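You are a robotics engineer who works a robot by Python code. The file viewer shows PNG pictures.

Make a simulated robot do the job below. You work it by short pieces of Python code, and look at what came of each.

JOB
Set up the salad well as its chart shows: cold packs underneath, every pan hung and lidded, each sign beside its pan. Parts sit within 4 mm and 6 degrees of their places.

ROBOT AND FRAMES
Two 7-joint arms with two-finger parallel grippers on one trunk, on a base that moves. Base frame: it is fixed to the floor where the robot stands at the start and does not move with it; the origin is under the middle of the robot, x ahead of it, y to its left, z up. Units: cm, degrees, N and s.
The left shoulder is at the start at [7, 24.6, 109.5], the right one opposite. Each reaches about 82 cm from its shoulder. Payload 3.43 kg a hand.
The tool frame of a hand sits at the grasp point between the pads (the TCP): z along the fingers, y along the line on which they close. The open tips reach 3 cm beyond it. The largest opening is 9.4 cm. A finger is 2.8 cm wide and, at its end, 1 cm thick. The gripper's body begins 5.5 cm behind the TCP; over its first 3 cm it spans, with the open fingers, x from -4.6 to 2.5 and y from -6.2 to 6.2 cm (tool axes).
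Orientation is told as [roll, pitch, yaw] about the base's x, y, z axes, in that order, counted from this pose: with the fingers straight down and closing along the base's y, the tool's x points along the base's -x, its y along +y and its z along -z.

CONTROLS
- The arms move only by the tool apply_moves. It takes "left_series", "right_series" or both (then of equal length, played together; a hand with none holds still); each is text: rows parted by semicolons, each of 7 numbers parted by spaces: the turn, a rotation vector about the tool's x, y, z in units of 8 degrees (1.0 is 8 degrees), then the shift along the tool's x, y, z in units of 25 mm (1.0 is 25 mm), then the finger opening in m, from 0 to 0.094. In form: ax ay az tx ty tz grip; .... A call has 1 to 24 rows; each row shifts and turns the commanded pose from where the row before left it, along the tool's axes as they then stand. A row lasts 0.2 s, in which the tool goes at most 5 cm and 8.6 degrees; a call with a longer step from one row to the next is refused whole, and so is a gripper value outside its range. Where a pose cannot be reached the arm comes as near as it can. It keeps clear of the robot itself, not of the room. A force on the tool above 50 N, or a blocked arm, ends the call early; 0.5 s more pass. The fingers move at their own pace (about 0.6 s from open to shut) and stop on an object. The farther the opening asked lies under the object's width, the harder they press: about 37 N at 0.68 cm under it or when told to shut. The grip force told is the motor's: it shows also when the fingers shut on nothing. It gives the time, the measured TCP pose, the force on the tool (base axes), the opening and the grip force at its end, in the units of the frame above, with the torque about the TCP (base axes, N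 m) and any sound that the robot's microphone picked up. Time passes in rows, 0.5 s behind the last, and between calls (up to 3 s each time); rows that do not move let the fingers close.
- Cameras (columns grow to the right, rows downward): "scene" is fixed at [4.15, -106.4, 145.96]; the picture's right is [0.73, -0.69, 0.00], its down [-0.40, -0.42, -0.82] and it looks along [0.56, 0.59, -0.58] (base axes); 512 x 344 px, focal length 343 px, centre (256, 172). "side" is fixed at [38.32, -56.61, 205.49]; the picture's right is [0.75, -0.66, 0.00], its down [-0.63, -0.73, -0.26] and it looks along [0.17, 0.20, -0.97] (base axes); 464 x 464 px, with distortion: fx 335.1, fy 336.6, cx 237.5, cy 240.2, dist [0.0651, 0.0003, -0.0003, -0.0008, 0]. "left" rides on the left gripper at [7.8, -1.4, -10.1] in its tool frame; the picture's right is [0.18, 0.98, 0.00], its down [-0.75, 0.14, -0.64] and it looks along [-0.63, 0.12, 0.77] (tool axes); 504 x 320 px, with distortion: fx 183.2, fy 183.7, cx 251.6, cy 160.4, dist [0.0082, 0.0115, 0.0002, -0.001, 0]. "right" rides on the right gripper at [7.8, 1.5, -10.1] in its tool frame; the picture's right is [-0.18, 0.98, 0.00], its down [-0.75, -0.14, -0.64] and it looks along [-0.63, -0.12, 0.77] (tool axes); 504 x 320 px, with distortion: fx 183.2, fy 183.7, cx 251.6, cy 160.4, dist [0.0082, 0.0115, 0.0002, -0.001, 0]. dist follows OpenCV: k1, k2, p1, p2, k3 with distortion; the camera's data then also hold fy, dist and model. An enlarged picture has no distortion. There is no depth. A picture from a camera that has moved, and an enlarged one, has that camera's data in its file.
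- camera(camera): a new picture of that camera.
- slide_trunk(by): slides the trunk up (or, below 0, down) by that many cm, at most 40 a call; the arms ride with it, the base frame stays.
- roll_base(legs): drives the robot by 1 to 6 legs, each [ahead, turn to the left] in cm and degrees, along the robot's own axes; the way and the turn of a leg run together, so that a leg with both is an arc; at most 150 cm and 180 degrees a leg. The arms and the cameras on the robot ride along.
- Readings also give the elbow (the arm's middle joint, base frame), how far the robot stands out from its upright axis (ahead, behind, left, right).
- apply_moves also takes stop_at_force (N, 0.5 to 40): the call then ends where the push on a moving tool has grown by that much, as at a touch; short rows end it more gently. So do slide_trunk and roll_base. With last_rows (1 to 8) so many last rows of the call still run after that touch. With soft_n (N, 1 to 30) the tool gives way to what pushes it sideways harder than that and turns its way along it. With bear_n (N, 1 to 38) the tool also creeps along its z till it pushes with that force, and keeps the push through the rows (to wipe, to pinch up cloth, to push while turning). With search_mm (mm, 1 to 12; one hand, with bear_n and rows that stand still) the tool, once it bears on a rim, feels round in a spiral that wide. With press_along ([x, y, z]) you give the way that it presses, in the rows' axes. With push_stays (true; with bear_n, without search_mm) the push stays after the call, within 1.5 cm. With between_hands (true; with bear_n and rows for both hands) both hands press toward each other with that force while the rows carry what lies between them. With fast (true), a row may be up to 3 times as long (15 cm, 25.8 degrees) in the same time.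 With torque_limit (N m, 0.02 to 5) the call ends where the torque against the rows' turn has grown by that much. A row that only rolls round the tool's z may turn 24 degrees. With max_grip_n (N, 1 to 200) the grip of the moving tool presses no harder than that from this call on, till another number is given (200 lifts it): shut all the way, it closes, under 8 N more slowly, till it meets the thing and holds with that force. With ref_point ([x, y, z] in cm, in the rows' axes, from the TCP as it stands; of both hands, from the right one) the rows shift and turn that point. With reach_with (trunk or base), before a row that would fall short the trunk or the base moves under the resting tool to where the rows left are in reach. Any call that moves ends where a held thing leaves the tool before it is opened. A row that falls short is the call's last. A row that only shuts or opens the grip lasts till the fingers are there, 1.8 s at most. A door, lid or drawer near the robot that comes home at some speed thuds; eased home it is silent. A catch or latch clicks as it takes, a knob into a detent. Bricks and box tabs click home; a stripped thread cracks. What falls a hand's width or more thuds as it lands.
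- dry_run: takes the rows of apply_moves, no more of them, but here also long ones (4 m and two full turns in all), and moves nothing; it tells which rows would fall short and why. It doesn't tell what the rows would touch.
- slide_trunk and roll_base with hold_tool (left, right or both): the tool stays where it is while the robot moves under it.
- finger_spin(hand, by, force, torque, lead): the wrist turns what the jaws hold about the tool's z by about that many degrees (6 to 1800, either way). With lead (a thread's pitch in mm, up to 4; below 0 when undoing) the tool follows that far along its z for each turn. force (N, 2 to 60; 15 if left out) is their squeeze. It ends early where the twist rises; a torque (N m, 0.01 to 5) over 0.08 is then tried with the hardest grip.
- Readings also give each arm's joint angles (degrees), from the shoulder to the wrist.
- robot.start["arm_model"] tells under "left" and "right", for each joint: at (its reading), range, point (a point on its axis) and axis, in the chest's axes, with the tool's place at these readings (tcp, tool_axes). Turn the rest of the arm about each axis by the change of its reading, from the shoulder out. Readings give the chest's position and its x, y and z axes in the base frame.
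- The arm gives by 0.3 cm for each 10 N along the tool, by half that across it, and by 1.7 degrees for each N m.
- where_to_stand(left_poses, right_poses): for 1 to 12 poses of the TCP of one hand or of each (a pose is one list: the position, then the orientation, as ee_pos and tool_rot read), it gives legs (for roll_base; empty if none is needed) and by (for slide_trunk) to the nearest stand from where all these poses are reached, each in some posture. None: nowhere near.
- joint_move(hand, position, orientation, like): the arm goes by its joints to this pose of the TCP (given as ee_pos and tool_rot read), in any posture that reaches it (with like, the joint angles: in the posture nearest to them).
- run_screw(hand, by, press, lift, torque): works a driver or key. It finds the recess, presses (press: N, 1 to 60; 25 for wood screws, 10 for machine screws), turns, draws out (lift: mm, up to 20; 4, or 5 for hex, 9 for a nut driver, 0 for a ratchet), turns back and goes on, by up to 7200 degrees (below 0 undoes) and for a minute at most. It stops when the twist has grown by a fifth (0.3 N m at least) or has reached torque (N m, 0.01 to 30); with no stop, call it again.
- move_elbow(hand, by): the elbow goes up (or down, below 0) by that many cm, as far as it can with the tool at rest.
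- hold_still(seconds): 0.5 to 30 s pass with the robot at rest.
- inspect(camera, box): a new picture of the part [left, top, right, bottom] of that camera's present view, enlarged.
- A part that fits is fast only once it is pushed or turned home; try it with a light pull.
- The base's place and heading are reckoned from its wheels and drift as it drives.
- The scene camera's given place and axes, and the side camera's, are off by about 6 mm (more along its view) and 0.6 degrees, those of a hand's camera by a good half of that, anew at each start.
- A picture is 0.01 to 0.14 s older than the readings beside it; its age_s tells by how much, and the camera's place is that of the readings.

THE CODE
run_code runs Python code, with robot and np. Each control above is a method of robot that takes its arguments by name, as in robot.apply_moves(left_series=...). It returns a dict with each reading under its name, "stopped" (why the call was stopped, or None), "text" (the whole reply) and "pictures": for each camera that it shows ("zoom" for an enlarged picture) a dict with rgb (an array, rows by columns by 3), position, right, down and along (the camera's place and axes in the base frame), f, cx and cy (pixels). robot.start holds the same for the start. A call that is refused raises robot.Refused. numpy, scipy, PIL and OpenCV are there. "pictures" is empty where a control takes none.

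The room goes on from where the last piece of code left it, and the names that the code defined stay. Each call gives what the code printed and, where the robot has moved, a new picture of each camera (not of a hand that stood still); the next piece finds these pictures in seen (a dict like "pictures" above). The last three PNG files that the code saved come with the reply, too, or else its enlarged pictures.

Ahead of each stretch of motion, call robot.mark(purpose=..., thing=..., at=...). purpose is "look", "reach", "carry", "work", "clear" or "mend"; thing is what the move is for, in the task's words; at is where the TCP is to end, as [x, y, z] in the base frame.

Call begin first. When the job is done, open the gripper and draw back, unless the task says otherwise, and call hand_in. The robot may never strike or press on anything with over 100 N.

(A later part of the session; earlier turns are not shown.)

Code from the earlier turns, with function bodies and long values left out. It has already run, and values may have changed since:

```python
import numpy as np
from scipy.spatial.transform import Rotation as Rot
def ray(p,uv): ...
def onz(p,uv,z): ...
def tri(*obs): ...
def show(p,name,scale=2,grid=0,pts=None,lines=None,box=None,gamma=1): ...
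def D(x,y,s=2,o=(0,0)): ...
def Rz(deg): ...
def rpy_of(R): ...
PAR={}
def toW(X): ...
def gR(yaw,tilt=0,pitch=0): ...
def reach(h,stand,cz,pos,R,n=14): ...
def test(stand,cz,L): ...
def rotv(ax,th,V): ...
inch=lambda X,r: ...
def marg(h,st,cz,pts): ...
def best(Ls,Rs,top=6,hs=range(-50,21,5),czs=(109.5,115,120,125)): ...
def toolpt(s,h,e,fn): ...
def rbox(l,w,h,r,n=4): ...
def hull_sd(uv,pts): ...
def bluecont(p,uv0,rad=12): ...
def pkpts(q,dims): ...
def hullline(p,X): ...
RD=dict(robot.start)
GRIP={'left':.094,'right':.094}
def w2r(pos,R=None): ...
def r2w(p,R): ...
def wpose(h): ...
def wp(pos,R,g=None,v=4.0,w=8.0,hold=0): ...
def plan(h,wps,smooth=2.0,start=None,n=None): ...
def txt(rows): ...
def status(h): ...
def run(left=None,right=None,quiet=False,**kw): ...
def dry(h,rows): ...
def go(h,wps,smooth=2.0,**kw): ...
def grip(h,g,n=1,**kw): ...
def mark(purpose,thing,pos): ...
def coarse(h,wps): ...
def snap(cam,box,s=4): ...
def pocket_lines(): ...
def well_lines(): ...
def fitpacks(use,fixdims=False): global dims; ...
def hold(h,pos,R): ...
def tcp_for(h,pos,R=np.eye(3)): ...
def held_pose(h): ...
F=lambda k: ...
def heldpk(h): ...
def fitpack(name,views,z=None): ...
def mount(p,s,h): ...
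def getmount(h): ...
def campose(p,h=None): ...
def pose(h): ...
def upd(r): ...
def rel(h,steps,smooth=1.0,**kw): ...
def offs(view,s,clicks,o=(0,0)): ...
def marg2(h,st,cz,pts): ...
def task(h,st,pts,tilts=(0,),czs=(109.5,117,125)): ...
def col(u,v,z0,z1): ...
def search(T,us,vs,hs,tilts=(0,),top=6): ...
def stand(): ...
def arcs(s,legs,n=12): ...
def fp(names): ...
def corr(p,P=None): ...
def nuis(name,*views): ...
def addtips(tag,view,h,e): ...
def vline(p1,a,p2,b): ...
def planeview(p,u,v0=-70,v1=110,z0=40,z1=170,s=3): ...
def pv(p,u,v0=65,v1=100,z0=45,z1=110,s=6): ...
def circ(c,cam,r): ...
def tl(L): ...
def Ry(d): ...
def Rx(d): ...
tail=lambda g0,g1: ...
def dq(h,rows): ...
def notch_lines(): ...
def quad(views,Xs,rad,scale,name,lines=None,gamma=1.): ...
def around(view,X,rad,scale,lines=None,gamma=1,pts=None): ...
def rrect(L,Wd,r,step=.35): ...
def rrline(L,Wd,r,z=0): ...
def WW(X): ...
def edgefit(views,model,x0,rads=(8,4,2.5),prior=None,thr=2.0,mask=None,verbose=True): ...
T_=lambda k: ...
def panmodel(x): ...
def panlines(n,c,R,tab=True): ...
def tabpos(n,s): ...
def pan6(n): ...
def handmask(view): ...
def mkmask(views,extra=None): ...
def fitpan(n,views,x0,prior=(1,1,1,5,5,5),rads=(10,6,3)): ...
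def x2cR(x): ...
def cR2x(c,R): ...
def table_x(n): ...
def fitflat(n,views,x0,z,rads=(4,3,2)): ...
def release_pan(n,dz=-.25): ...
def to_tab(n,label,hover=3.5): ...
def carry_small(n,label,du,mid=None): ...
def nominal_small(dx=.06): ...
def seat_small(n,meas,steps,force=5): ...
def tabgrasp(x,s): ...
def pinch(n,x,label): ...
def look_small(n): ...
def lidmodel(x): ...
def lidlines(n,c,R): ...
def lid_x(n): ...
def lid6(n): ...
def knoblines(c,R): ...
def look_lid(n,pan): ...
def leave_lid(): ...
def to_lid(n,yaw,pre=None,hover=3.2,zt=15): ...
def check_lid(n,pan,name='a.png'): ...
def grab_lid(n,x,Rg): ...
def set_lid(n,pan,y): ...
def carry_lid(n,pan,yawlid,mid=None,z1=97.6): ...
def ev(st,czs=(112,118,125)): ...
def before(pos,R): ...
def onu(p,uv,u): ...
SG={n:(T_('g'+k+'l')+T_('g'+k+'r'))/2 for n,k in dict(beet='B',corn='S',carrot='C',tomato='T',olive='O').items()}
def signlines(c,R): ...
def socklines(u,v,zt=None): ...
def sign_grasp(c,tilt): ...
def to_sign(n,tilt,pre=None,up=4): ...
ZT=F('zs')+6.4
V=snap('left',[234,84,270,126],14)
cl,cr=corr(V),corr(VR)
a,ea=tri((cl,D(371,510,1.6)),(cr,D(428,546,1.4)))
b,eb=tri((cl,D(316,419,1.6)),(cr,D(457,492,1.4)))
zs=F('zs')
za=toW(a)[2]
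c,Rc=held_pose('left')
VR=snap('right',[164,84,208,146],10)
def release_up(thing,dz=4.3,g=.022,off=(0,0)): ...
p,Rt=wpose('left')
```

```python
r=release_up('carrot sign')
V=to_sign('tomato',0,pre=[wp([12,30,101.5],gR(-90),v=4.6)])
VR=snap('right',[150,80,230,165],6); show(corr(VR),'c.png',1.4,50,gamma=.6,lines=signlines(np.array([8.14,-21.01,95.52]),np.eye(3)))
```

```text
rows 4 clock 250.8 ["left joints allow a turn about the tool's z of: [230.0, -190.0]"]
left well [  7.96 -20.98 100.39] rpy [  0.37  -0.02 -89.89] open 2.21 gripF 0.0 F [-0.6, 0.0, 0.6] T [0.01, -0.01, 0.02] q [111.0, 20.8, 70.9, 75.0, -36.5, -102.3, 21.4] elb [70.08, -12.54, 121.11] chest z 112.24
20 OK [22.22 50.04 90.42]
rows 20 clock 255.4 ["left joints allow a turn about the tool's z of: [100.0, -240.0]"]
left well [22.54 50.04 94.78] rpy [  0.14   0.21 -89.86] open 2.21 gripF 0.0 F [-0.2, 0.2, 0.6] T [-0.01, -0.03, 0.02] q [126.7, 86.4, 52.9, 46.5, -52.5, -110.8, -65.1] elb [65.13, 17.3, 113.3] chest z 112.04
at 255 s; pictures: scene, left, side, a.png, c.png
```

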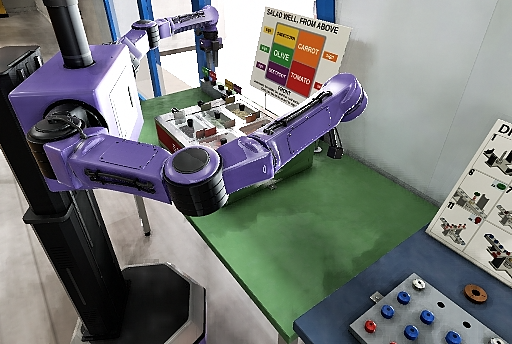

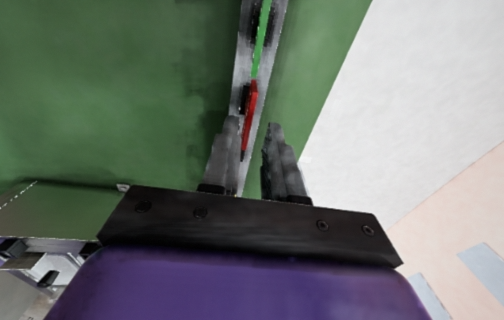

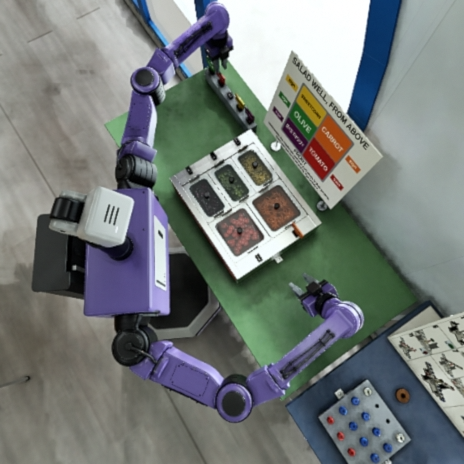

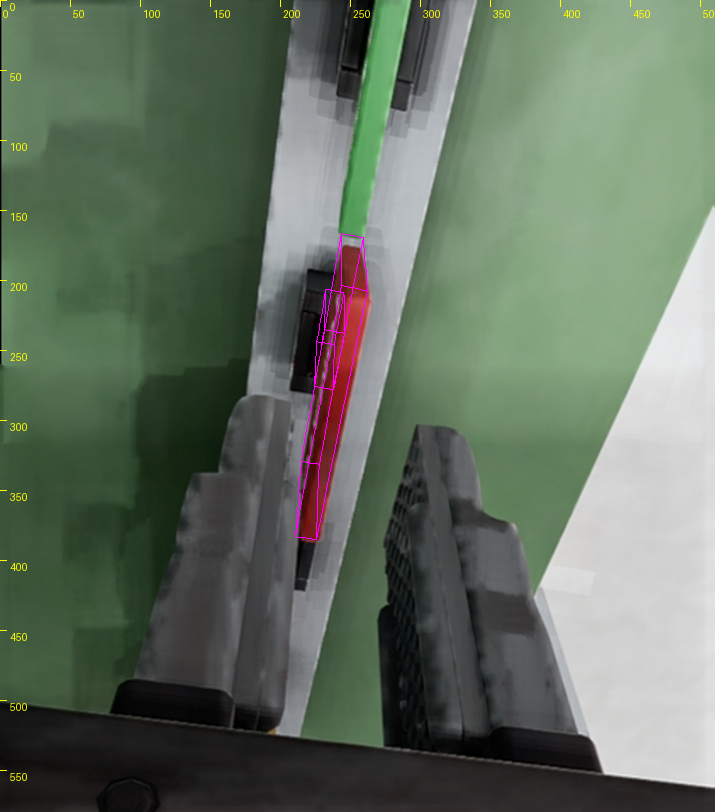

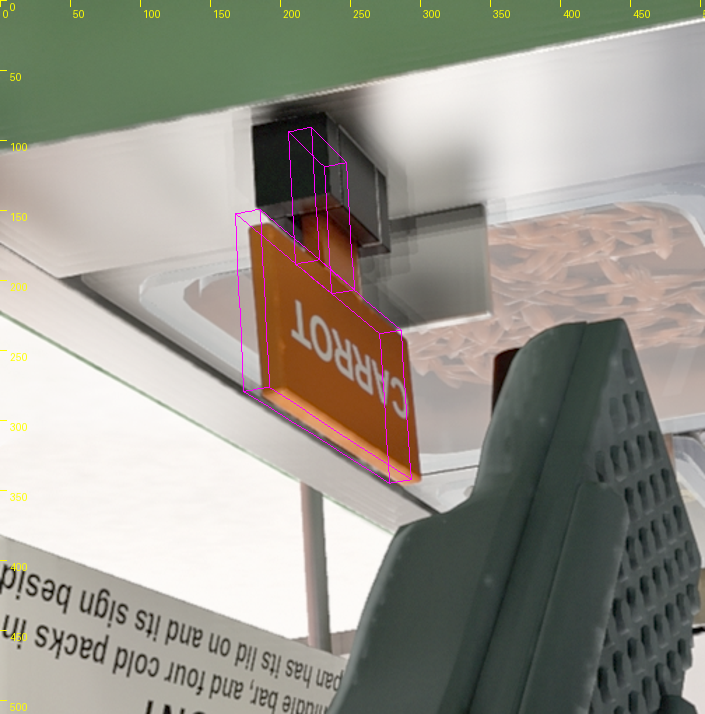

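```python
VR=snap('right',[170,88,206,146],14); show(corr(VR),'b.png',1.2,50,gamma=.55)
VS=snap('side',[284,216,312,244],20); show(corr(VS),'c.png',1.4,50,gamma=.7,lines=signlines(np.array([8.14,-21.01,95.52]),np.eye(3))+socklines(8.14,-21.01))
```

```text
at 255 s; pictures: b.png, c.png
```

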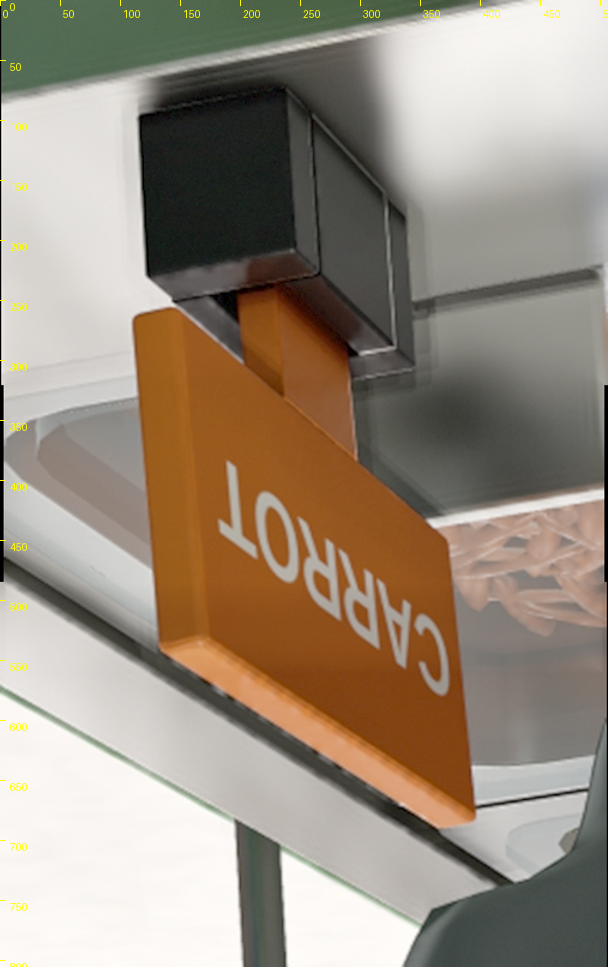

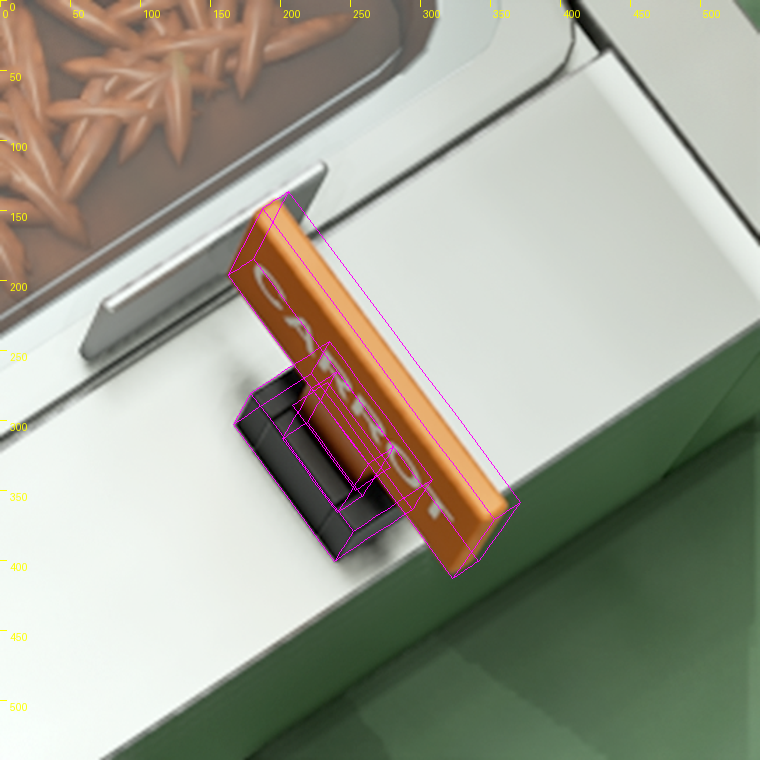

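```python
def grip_sign(n,tilt,dv=-.06):
    c0=SG[n]+np.array([0,dv,0]); gt,Rg=sign_grasp(c0,tilt)
    p,_=wpose('left')
    rows,_=plan('left',[wp(gt+[0,0,2.6],Rg,v=1.6,g=.022),wp(gt,Rg,v=1.6,g=.022)],smooth=1.0)
    rows=np.vstack([rows]+tail(.022,0.0)); t_=dq('left',rows); print(len(rows),t_)
    if t_!='OK': return False
    mark('reach',n+' sign',gt); run(left=rows)
    p,Rt=wpose('left')
    cu=(p+Rt[:,2]*(p[2]-c0[2])/-Rt[2,2])[0]
    hold('left',np.array([cu,c0[1],c0[2]]),Rt@Rg.T)
    return .3<RD['left_opening']<.6 and RD['left_finger_force']>25
ok=grip_sign('tomato',0)
if ok:
    p,Rt=wpose('left')
    ph,Rh=tcp_for('left',[-8.14,-20.92,ZT+1.1]); print(ph,rpy_of(Rh))
    wps=[wp(p+[0,0,3.5],Rt,v=2.0),wp(p+[-3,-2,8],Rh,v=4),wp([12,35,101.5],Rh,v=4.6),wp([-6,-14,101.5],Rh,v=4.6),wp(ph+[0,0,1.5],Rh,v=3.5),wp(ph,Rh,v=1.5)]
    rows,S=plan('left',wps,smooth=1.5); t_=dq('left',rows[:24]); print(len(rows),t_)
    if t_=='OK' and len(rows)<=24:
        mark('carry','tomato sign',ph+[0,0,-3]); r=run(left=rows)
        c,Rc=held_pose('left'); print(c,Rot.from_matrix(Rc).as_euler('xyz',degrees=True))
        V=snap('left',[234,80,270,126],14); show(corr(V),'a.png',1.4,50,gamma=.55)
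        VR=snap('right',[262,66,298,126],14); show(corr(VR),'b.png',1.2,50,gamma=.55)
```

```text
7 OK
rows 7 clock 257.5 ["left joints allow a turn about the tool's z of: [100.0, -240.0]"]
left well [22.31 49.97 90.61] rpy [ -0.07   0.   -90.16] open 0.38 gripF 37.4 F [-0.5, 0.5, 0.6] T [-0.02, 0.02, -0.03] q [122.2, 87.2, 49.0, 47.7, -51.4, -102.0, -69.2] elb [64.77, 17.65, 112.67] chest z 112.05
in hand [ 0.02 -0.    0.58] [180.   0.  90.]
[ -8.14 -20.94  99.04] [ -0.   0. -90.]
23 OK
rows 23 clock 262.6 ["left joints allow a turn about the tool's z of: [260.0, -180.0]"]
left well [ -8.47 -20.86  98.68] rpy [ -0.1    0.04 -90.31] open 0.38 gripF 37.0 F [0.3, 0.8, -0.2] T [0.01, 0.02, -0.04] q [111.5, 21.3, 77.3, 103.0, -41.3, -97.9, 47.2] elb [70.14, -12.52, 121.83] chest z 112.09
[ -8.47 -20.84  98.1 ] [ 0.04  0.1  -0.31]
at 263 s; pictures: scene, left, side, a.png, b.png
```

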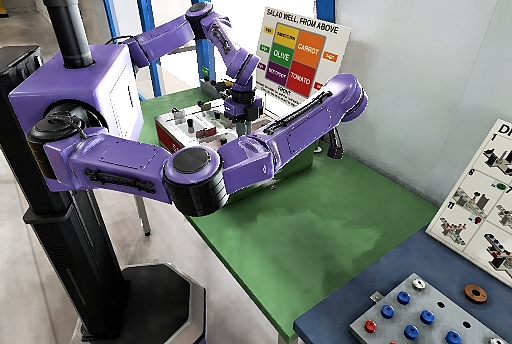

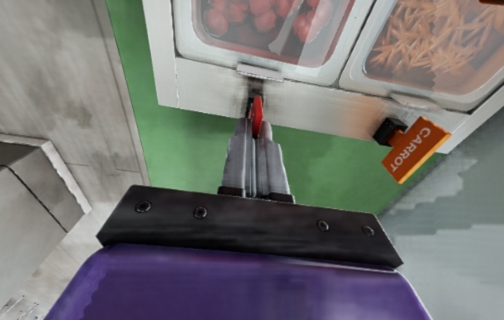

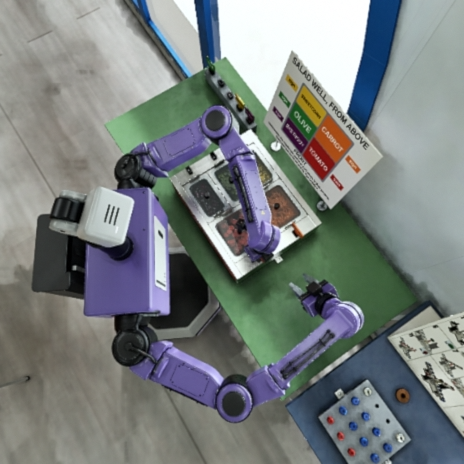

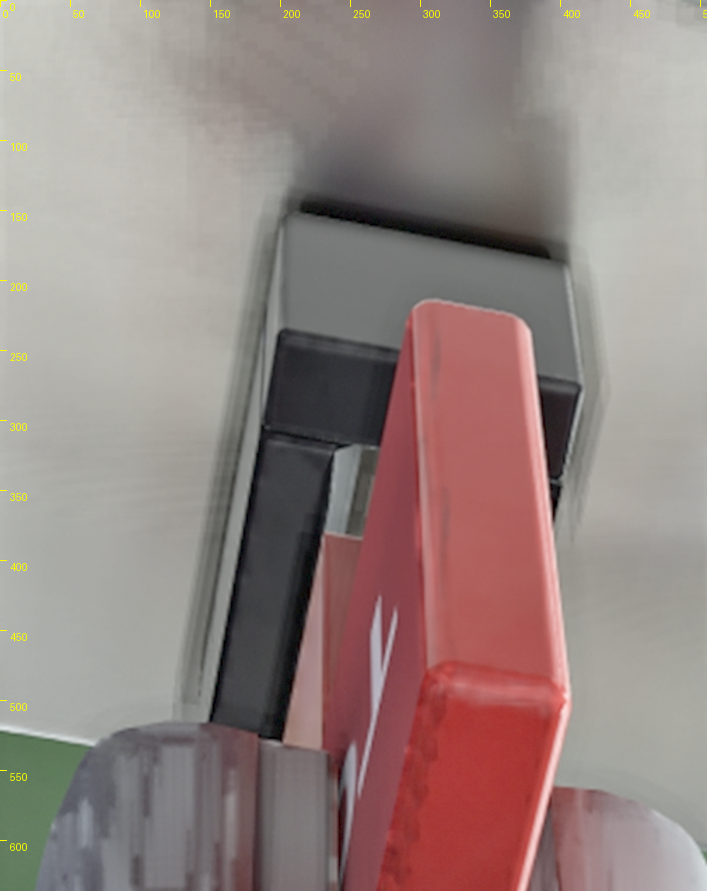

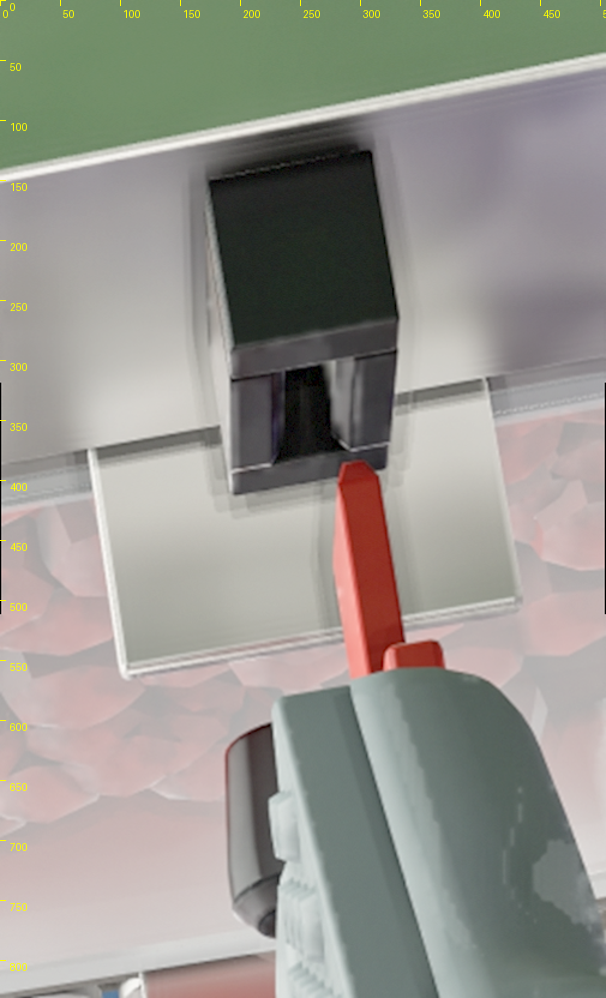

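```python
cl,cr=corr(V),corr(VR)
za=c[2]-6.02
print('slot R',[toW(onz(cr,D(x,y,1.2),zs)) for x,y in [(274,373),(353,357),(272,464),(354,447)]])
print('stem R',[toW(onz(cr,D(x,y,1.2),za)) for x,y in [(338,486),(379,480),(333,560)]])
print('slot L',[toW(onz(cl,D(x,y,1.4),zs)) for x,y in [(336,447),(264,428),(279,329),(581,385)]])
print('stem L',[toW(onz(cl,D(x,y,1.4),za)) for x,y in [(324,534)]])
```

```text
slot R [array([ -7.82, -21.65,  90.96]), array([ -8.57, -21.67,  90.96]), array([ -7.8 , -19.94,  90.96]), array([ -8.63, -19.98,  90.96])]
stem R [array([ -8.27, -21.37,  92.08]), array([ -8.67, -21.35,  92.08]), array([ -8.26, -19.89,  92.08])]
slot L [array([ -8.63, -20.21,  90.96]), array([ -9.01, -20.17,  90.96]), array([ -9.02, -19.65,  90.96]), array([ -7.46, -19.66,  90.96])]
stem L [array([ -8.69, -20.2 ,  92.08])]
at 263 s; pictures: none, as the robot has not moved
```

```python
def insert(thing,du,dv,depth,gap):
    p,Rt=wpose('left')
    mark('carry',thing,p+[du,dv,-depth])
    r=rel('left',[([du,dv,-max(gap-.35,.05)],.3),([du,dv,-depth+.4],.4),([du,dv,-depth-.25],.16)],smooth=0.5,stop_at_force=4)
    c,Rc=held_pose('left'); print('sign top',c); return c,Rc
c,Rc=insert('tomato sign',.27,-.11,2.62,.8)
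VR=snap('right',[262,66,298,126],14); show(corr(VR),'b.png',1.2,50,gamma=.55)
```

```text
STOPPED stopped in row 11 (left hand): the force on the tool changed by as much as was asked; the commanded pose now lies on the row's line, as far along as the tool got
rows 11 clock 265.6 ["left joints allow a turn about the tool's z of: [260.0, -180.0]", "stopped in row 11 (left hand): the force on the tool changed by as much as was asked; the commanded pose now lies on the row's line, as far along as the tool got"]
left well [ -8.25 -20.96  96.01] rpy [ -0.17   0.11 -90.23] open 0.38 gripF 36.9 F [0.1, 0.3, 1.0] T [-0.01, -0.07, -0.01] q [108.3, 21.1, 76.2, 103.1, -45.6, -95.7, 46.7] elb [70.56, -12.96, 120.02] chest z 112.21
sign top [ -8.26 -20.94  95.43]
at 266 s; pictures: scene, left, side, b.png
```

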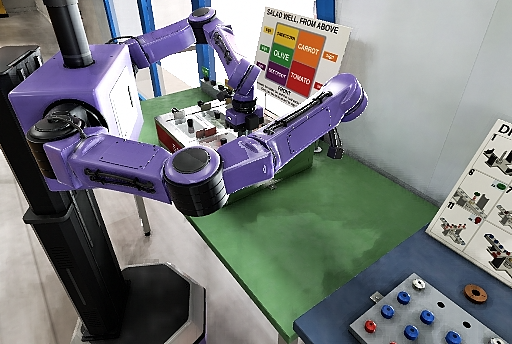

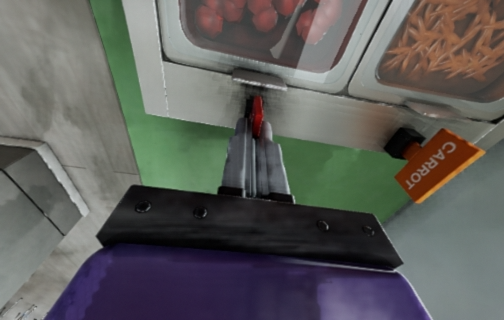

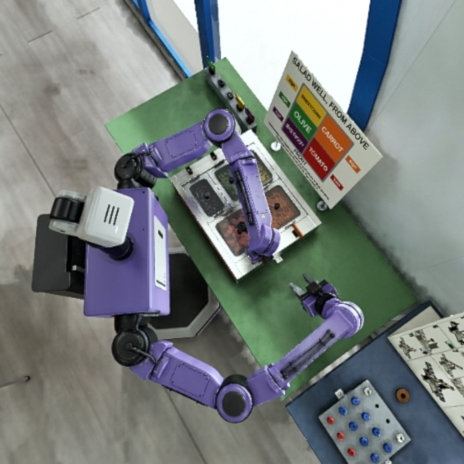

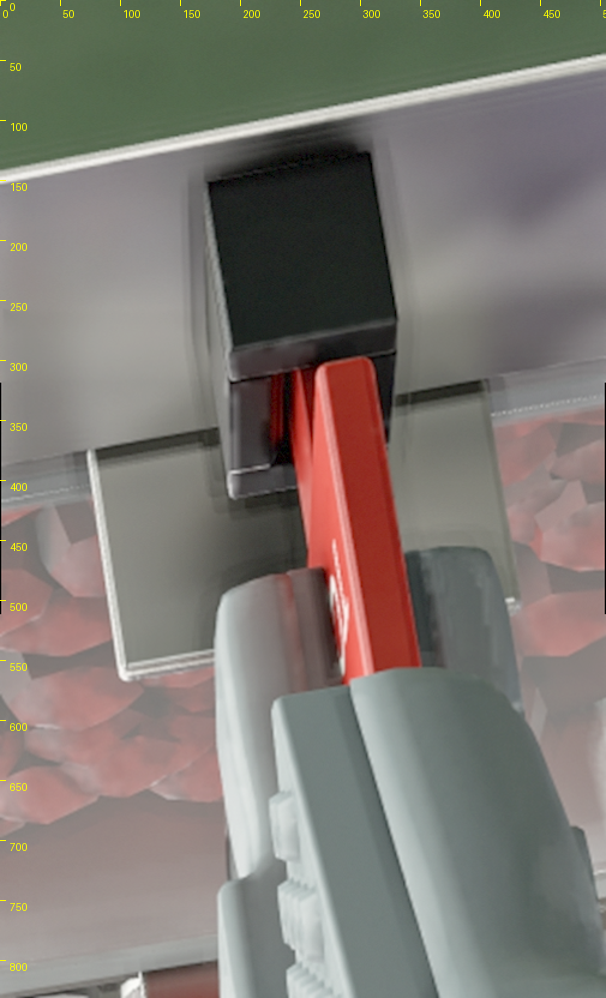

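```python
p,Rt=wpose('left')
gt,Rg=sign_grasp(SG['corn'],0)
rl,_=plan('left',[wp(p+[0,0,4.3],Rt,v=9),wp([12,26,101.5],Rg,v=9),wp(gt+[-1,0,7.5],Rg,v=9),wp(gt,Rg,v=9),wp(gt+[-3,0,9],Rg,v=9),wp([10.8,21,101],Rg,v=9),wp([10.8,21,96],Rg,v=9)],smooth=.5)
t_=dq('left',rl[:24]); print(len(rl),t_)
if t_=='OK':
    r=release_up('tomato sign')
    V=to_sign('corn',0,pre=[wp([12,26,101.5],gR(-90),v=4.6)])
    VS=snap('side',[250,240,278,268],20); show(corr(VS),'c.png',1.2,50,gamma=.7,lines=signlines(np.array([-8.14,-21.01,95.52]),np.eye(3))+socklines(-8.14,-21.01))
```

```text
13 OK
rows 4 clock 267.3 ["left joints allow a turn about the tool's z of: [260.0, -180.0]"]
left well [ -8.34 -20.95 100.36] rpy [ -0.16   0.07 -90.33] open 2.17 gripF 0.0 F [1.0, 1.0, 0.9] T [0.03, -0.03, -0.01] q [113.8, 20.9, 77.3, 101.8, -38.4, -98.9, 46.6] elb [69.46, -12.4, 123.03] chest z 112.22
18 OK [22.22 36.03 90.42]
rows 18 clock 271.5 ["left joints allow a turn about the tool's z of: [130.0, -210.0]"]
left well [22.23 36.28 94.69] rpy [  0.09  -0.08 -89.61] open 2.17 gripF 0.1 F [0.3, 0.1, 0.0] T [0.02, -0.01, 0.0] q [124.1, 90.3, 58.4, 75.0, -54.0, -112.8, -38.4] elb [64.25, 18.79, 112.35] chest z 112.26
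at 272 s; pictures: scene, left, side, a.png, c.png
```

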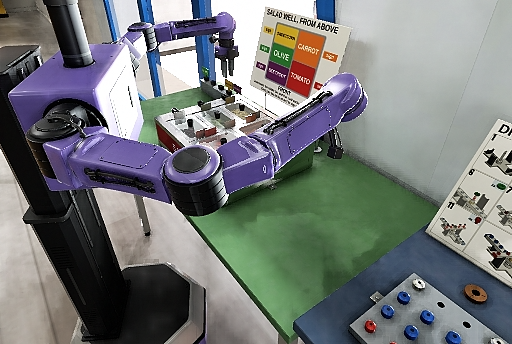

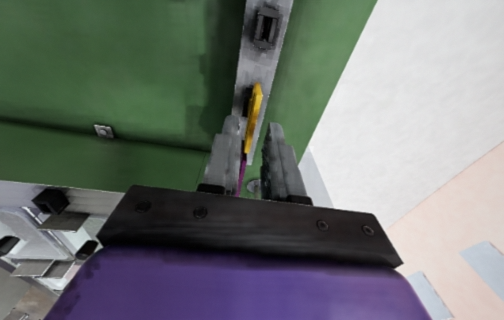

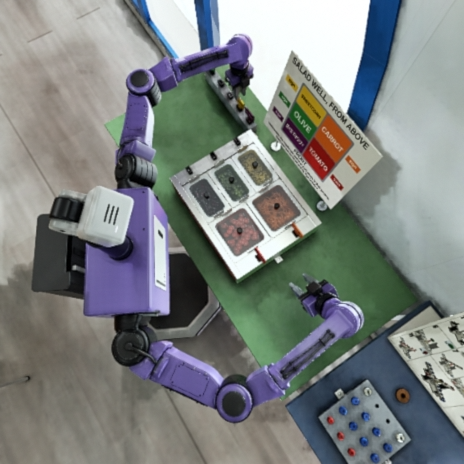

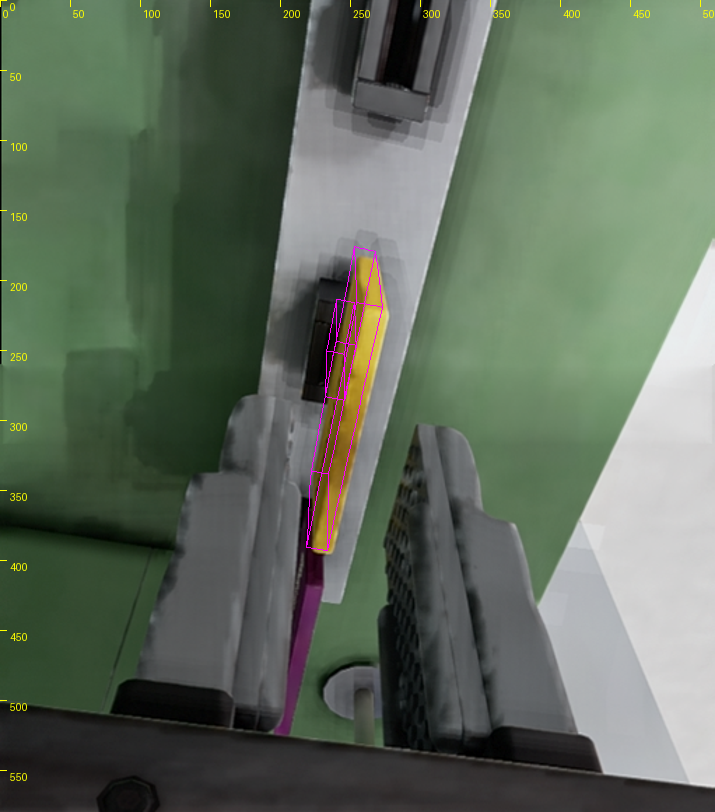

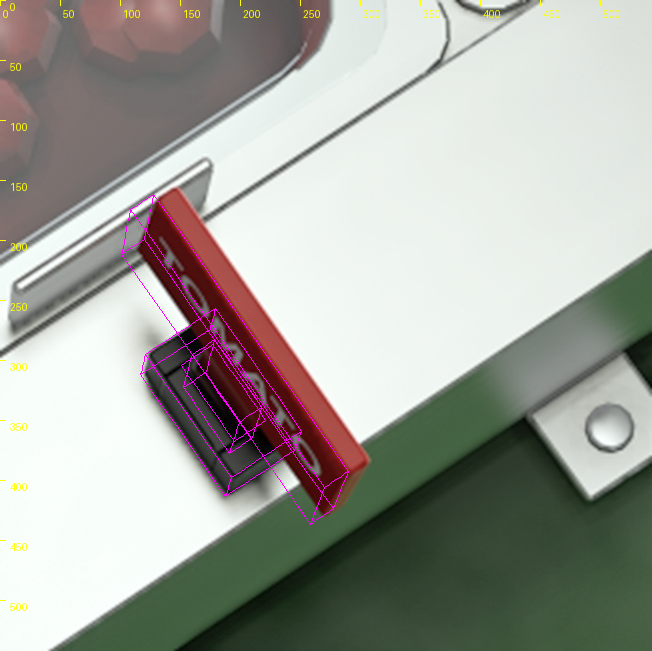

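```python
VR=snap('right',[262,66,298,126],14); show(corr(VR),'b.png',1.2,50,gamma=.55)
show(corr(VR),'c.png',1.2,50,gamma=.55,lines=signlines(np.array([-8.2,-20.85,95.52]),np.eye(3))+socklines(-8.2,-20.85))
```

```text
at 272 s; pictures: b.png, c.png
```

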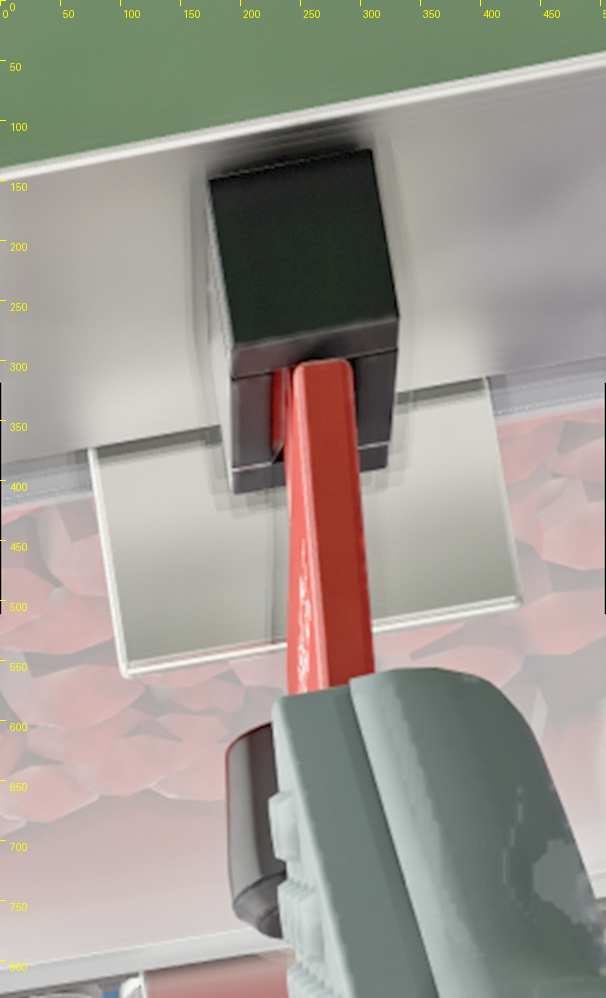

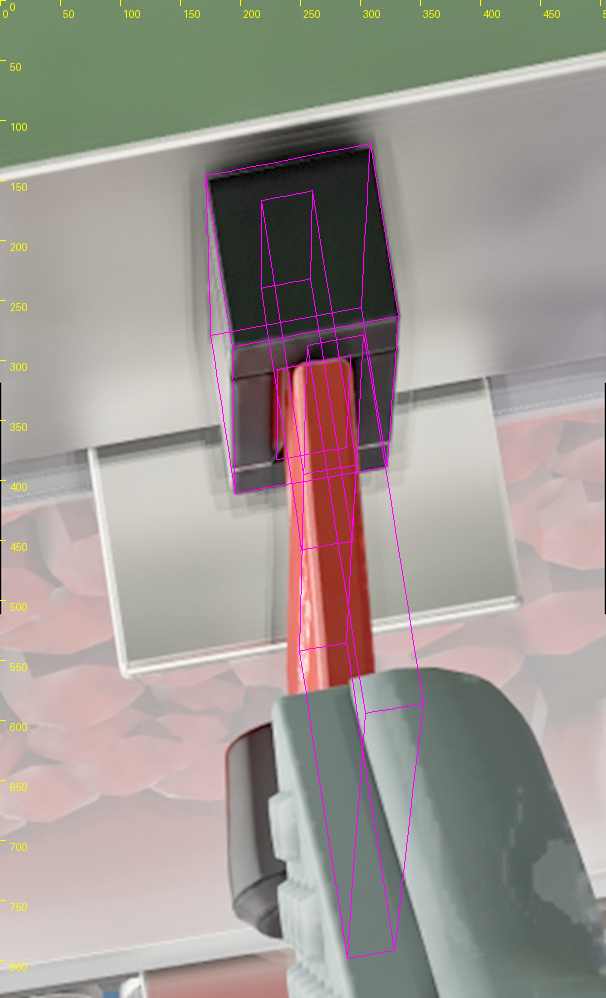

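```python
def onv(p,uv,v_):
    v=ray(p,uv)[0]; o=toW(p['position']); d=v@Rz(PAR['well'][2]); return o+d*(v_-o[1])/d[1]
cr=corr(VR)
for nm,pts in [('now -u edge',[(353,375),(375,668)]),('now +u edge',[(296,375),(320,680)]),('held -u edge',[(375,372),(419,664)]),('socket -u',[(371,152),(397,316)]),('socket +u',[(209,181),(232,345)])]:
    v_=-23.85 if 'edge' in nm else -22.23
    a,b=[onv(cr,D(x,y,1.2),v_) for x,y in pts]; print(nm,a,b,'lean',np.degrees(np.arctan2(b[0]-a[0],b[2]-a[2])).round(1))
```

```text
now -u edge [ -8.3  -23.85  92.38] [ -8.09 -23.85  95.12] lean 4.4
now +u edge [ -7.82 -23.85  92.28] [ -7.61 -23.85  95.15] lean 4.0
held -u edge [ -8.49 -23.85  92.39] [ -8.47 -23.85  95.16] lean 0.6
socket -u [ -8.97 -22.23  89.24] [ -8.97 -22.23  90.95] lean 0.3
socket +u [ -7.44 -22.23  89.22] [ -7.42 -22.23  90.93] lean 0.7
at 272 s; pictures: none, as the robot has not moved
```

```python
SG['corn']=np.array(SG['corn'],float)+[.1,0,0]
ok=grip_sign('corn',0)
if ok:
    p,Rt=wpose('left')
    ph,Rh=tcp_for('left',[10.8,21.05,ZT+1.1]); print(ph,rpy_of(Rh))
    wps=[wp(p+[0,0,3.5],Rt,v=2.0),wp(p+[-3,0,8],Rh,v=4),wp([13,28,101.3],Rh,v=4.6),wp(ph+[0,0,1.8],Rh,v=3.5),wp(ph,Rh,v=1.5)]
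    rows,S=plan('left',wps,smooth=1.5); t_=dq('left',rows[:24]); print(len(rows),t_)
    if t_=='OK' and len(rows)<=24:
        mark('carry','sweetcorn sign',ph+[0,0,-3]); r=run(left=rows)
        c,Rc=held_pose('left'); print(c,Rot.from_matrix(Rc).as_euler('xyz',degrees=True))
        V=snap('left',[234,80,270,126],14); show(corr(V),'a.png',1.4,50,gamma=.55)
        show(corr(V),'b.png',1.4,50,gamma=.55,lines=signlines(c,Rc)+socklines(10.8,21.01))
```

```text
7 OK
rows 7 clock 273.6 ["left joints allow a turn about the tool's z of: [120.0, -210.0]"]
left well [22.23 35.83 90.47] rpy [ -0.12  -0.17 -90.23] open 0.37 gripF 36.9 F [-2.8, 0.9, 1.3] T [0.01, 0.13, 0.02] q [120.6, 89.5, 54.2, 74.7, -56.3, -102.9, -43.5] elb [64.24, 18.27, 112.0] chest z 112.25
in hand [ 0.15 -0.    0.44] [180.   0.  90.]
[10.8 20.9 98.9] [  0.   0. -90.]
11 OK
rows 11 clock 276.3 ["left joints allow a turn about the tool's z of: [180.0, -170.0]"]
left well [10.82 20.73 98.81] rpy [  0.14   0.07 -90.11] open 0.36 gripF 37.6 F [-1.3, 0.4, 0.1] T [-0.02, 0.0, 0.01] q [120.8, 96.7, 70.4, 114.2, -43.8, -126.9, 2.7] elb [61.7, 20.13, 111.14] chest z 112.34
[10.82 20.88 98.37] [ 0.07 -0.14 -0.11]
at 276 s; pictures: scene, left, side, a.png, b.png
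```

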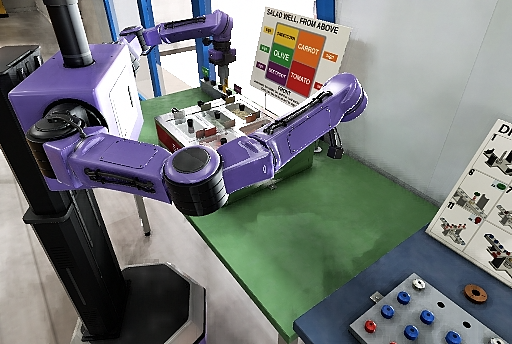

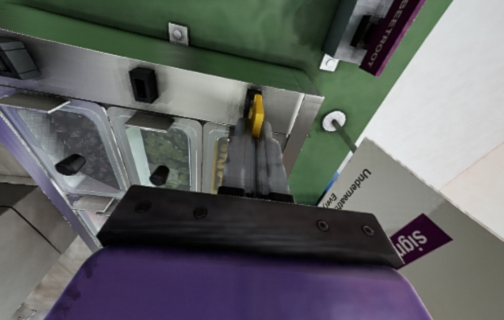

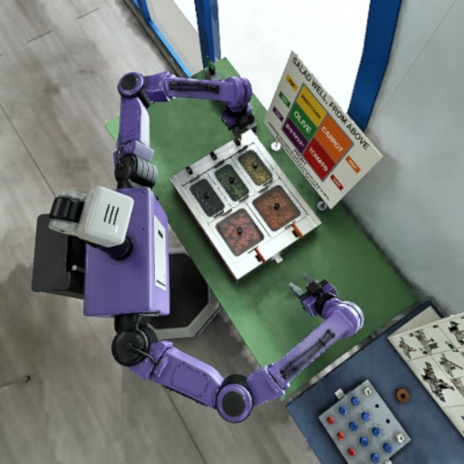

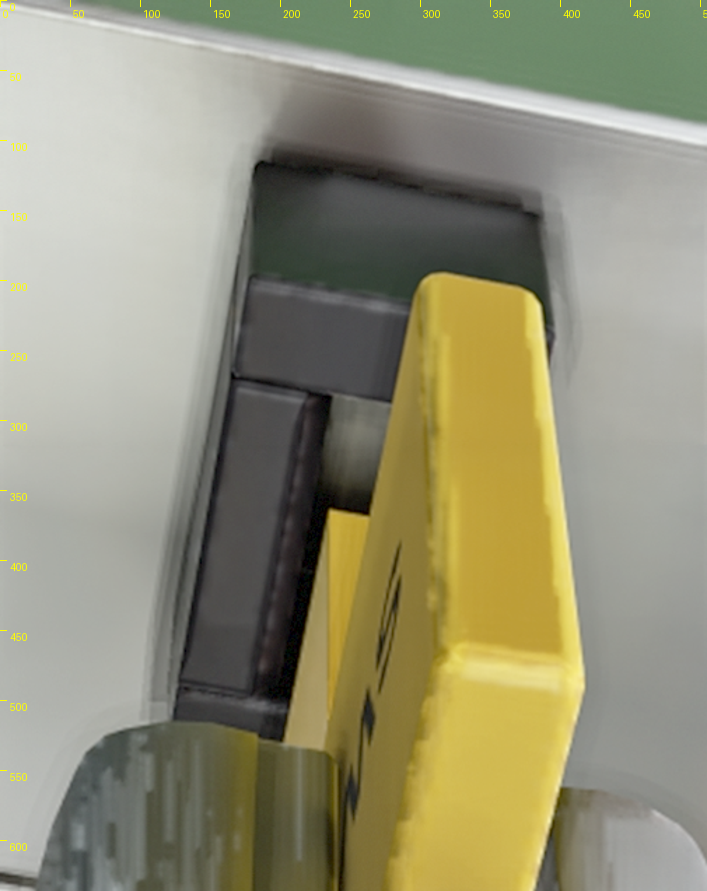

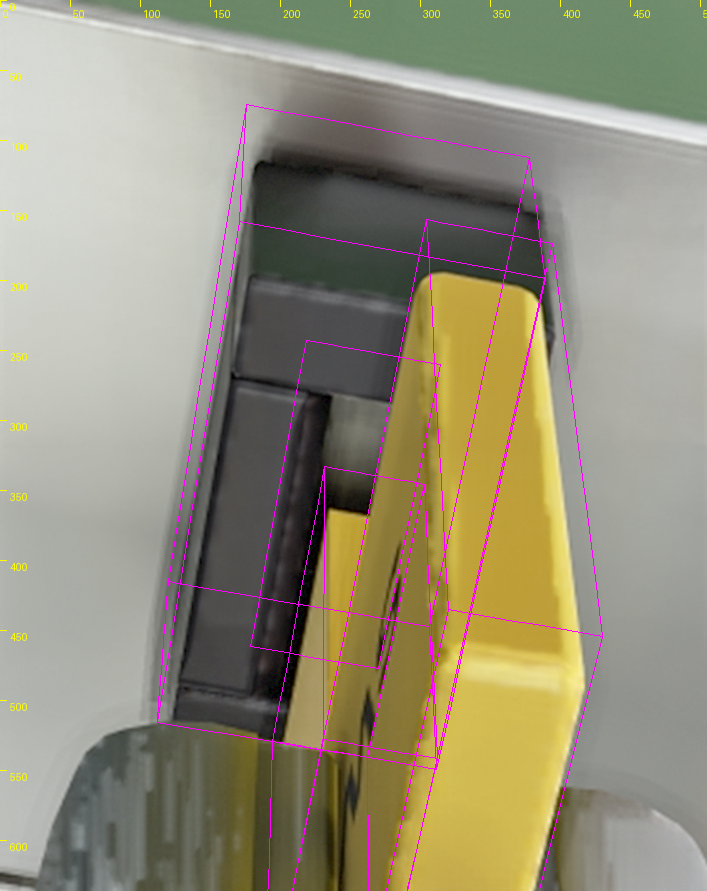

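```python
cl=corr(V); za=c[2]-5.98
print('slot L',[toW(onz(cl,D(x,y,1.4),zs)) for x,y in [(310,394),(234,376),(251,278),(252,692),(179,684),(555,330)]])
print('base L',[toW(onz(cl,D(x,y,1.4),89.14)) for x,y in [(256,161),(541,213)]])
print('stem L',[toW(onz(cl,D(x,y,1.4),za)) for x,y in [(329,510)]])
VS=snap('side',[226,140,262,176],16); show(corr(VS),'c.png',1.4,50,gamma=.7,lines=signlines(c,Rc)+socklines(10.8,21.01))
VC=snap('scene',[205,70,250,115],12); show(corr(VC),'b.png',1.4,50,gamma=.7,lines=signlines(c,Rc)+socklines(10.8,21.01))
```

```text
slot L [array([10.52, 21.59, 90.96]), array([10.12, 21.61, 90.96]), array([10.12, 22.12, 90.96]), array([10.5 , 19.9 , 90.96]), array([10.1 , 19.88, 90.96]), array([11.69, 22.14, 90.96])]
base L [array([10.12, 22.1 , 89.14]), array([11.71, 22.11, 89.14])]
stem L [array([10.61, 21.6 , 92.39])]
at 276 s; pictures: c.png, b.png
```

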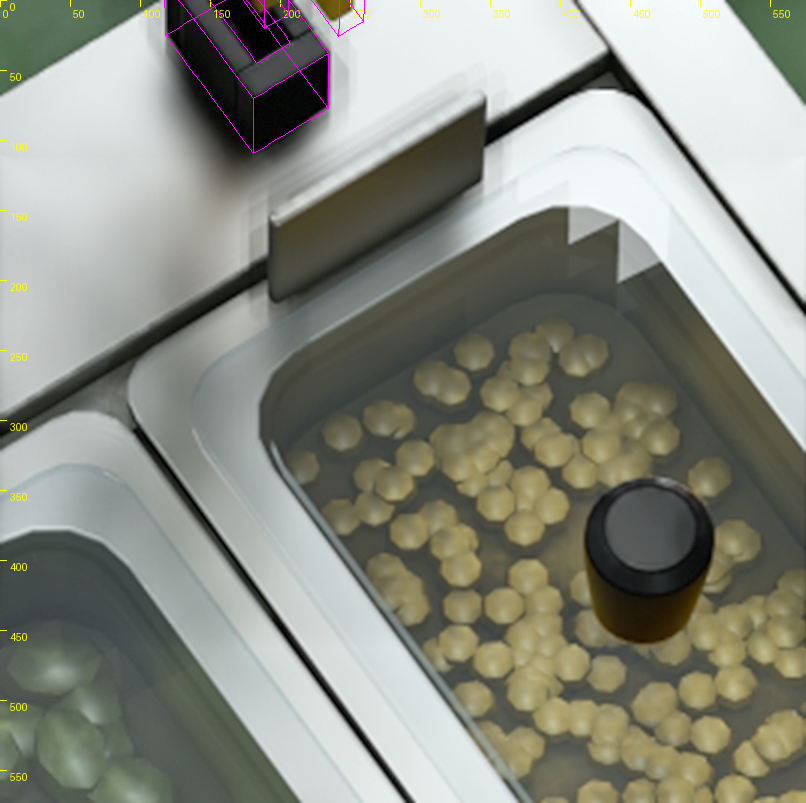

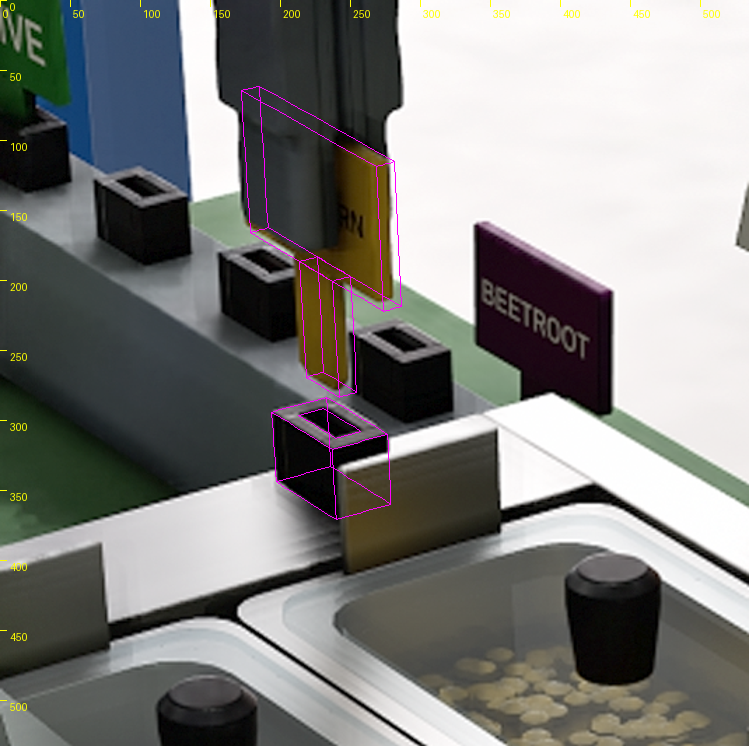

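```python
c,Rc=insert('sweetcorn sign',.08,-.11,2.89,1.07)
VC=snap('scene',[205,70,250,115],12); show(corr(VC),'b.png',1.4,50,gamma=.7,lines=signlines(np.array([10.8,21.01,95.52]),np.eye(3))+socklines(10.8,21.01))
```

```text
STOPPED stopped in row 12 (left hand): the force on the tool changed by as much as was asked; the commanded pose now lies on the row's line, as far along as the tool got
rows 12 clock 279.1 ["left joints allow a turn about the tool's z of: [170.0, -170.0]", "stopped in row 12 (left hand): the force on the tool changed by as much as was asked; the commanded pose now lies on the row's line, as far along as the tool got"]
left well [10.94 20.83 95.93] rpy [  0.18   0.1  -90.11] open 0.36 gripF 36.9 F [0.1, 0.8, 0.5] T [0.01, 0.0, 0.01] q [119.6, 97.5, 67.0, 114.8, -49.7, -120.6, -1.3] elb [61.74, 20.88, 110.71] chest z 112.33
sign top [10.95 20.98 95.49]
at 279 s; pictures: scene, left, side, b.png
```

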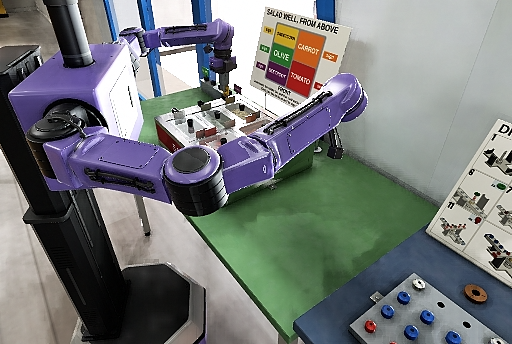

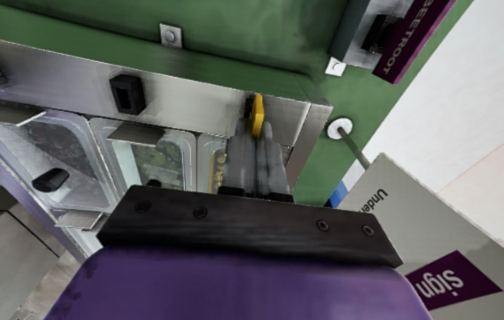

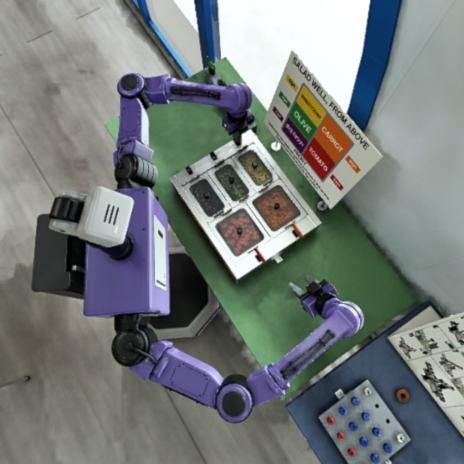

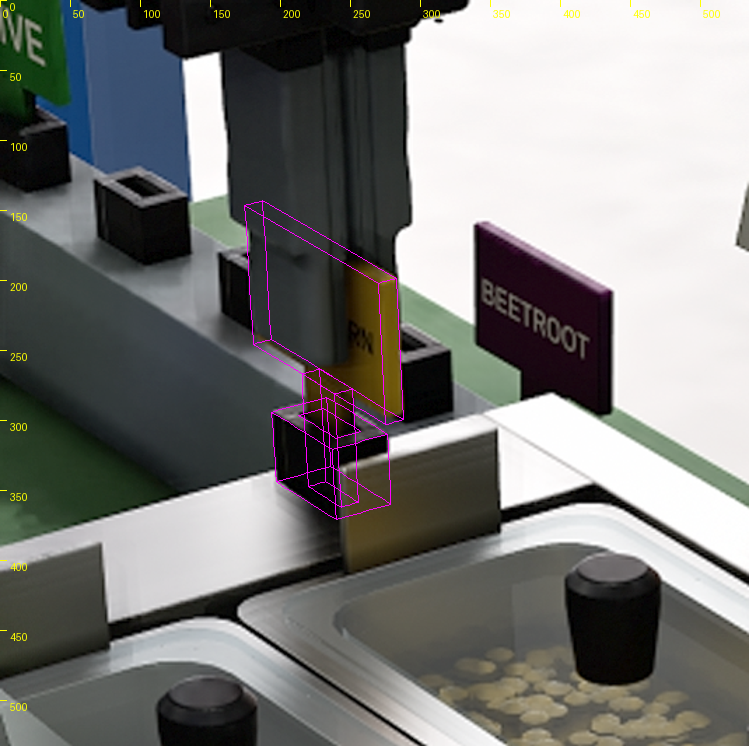

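```python
p,Rt=wpose('left')
def olive_path(tilt,v=9):
    gt,Rg=sign_grasp(SG['olive'],tilt); off=gt-np.array(SG['olive'])
    pl=np.array([0,21,95.5])+off
    return [wp(p+[0,0,4.3],Rt,v=v,w=15),wp(gt+[-3,-3,7.5],Rg,v=v,w=15),wp(gt+[0,0,4],Rg,v=v),wp(gt,Rg,v=v),wp(gt+[0,0,4],Rg,v=v),wp(gt+[-5,-3,9],Rg,v=v),wp(pl+[2,9,5],Rg,v=v),wp(pl+[0,0,4],Rg,v=v),wp(pl,Rg,v=v),wp(pl+[0,0,4.5],Rg,v=v)]
for tilt in (0,-10,-15,-20,-25,-30,-35):
    rl,S=plan('left',olive_path(tilt),smooth=.3)
    print(tilt,len(rl),robot.dry_run(left_series=txt(rl[:24]))['text'][:500].replace('\n',' | '))
```

```text
0 13 left hand would fall short: row 6 (row 6: the arm is stretched; short by 1.0 cm and 0.0 degrees; another posture of the arm reaches the last pose; with reach_with the robot looks for a place from which the rows are in reach)
-10 13 every row is in reach
-15 12 every row is in reach
-20 12 every row is in reach
-25 12 every row is in reach
-30 12 left hand would fall short: row 11, 12 (row 11: joint 3, 6 at its end (1 is at the shoulder); short by 1.4 cm and 0.0 degrees; another posture of the arm reaches the last pose; with reach_with the robot looks for a place from which the rows are in reach)
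-35 12 left hand would fall short: row 11, 12 (row 11: joint 3, 6 at its end (1 is at the shoulder); short by 4.6 cm and 0.0 degrees; another posture of the arm reaches the last pose; with reach_with the robot looks for a place from which the rows are in reach)
at 279 s; pictures: scene, side
```

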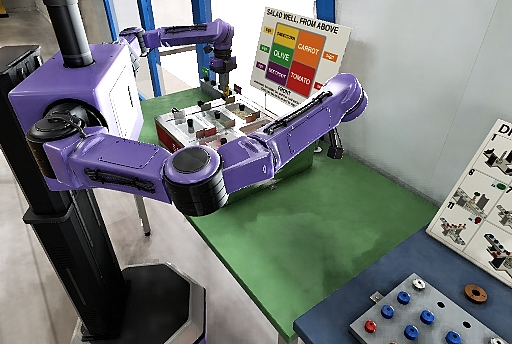

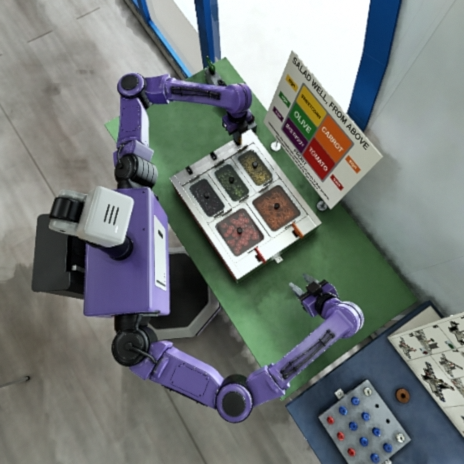

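```python
res={}
for tilt in (-10,-15,-20):
    gt,Rg=sign_grasp(SG['olive'],tilt); off=gt-np.array(SG['olive']); pl=np.array([0,21,95.5])+off
    w_=olive_path(tilt,v=6.5)
    w_[3]=wp(gt+[1,1,0],Rg,v=6.5); w_[2]=wp(gt+[1,1,4],Rg,v=6.5)
    for k in (7,8,9): w_[k]['pos']=w_[k]['pos']+[-1.5,0,0]
    rl,S=plan('left',w_,smooth=.3,n=24)
    res[tilt]=dq('left',rl); print(tilt,res[tilt])
```

```text
-10 OK
-15 OK
-20 OK
at 279 s; pictures: scene, side
```

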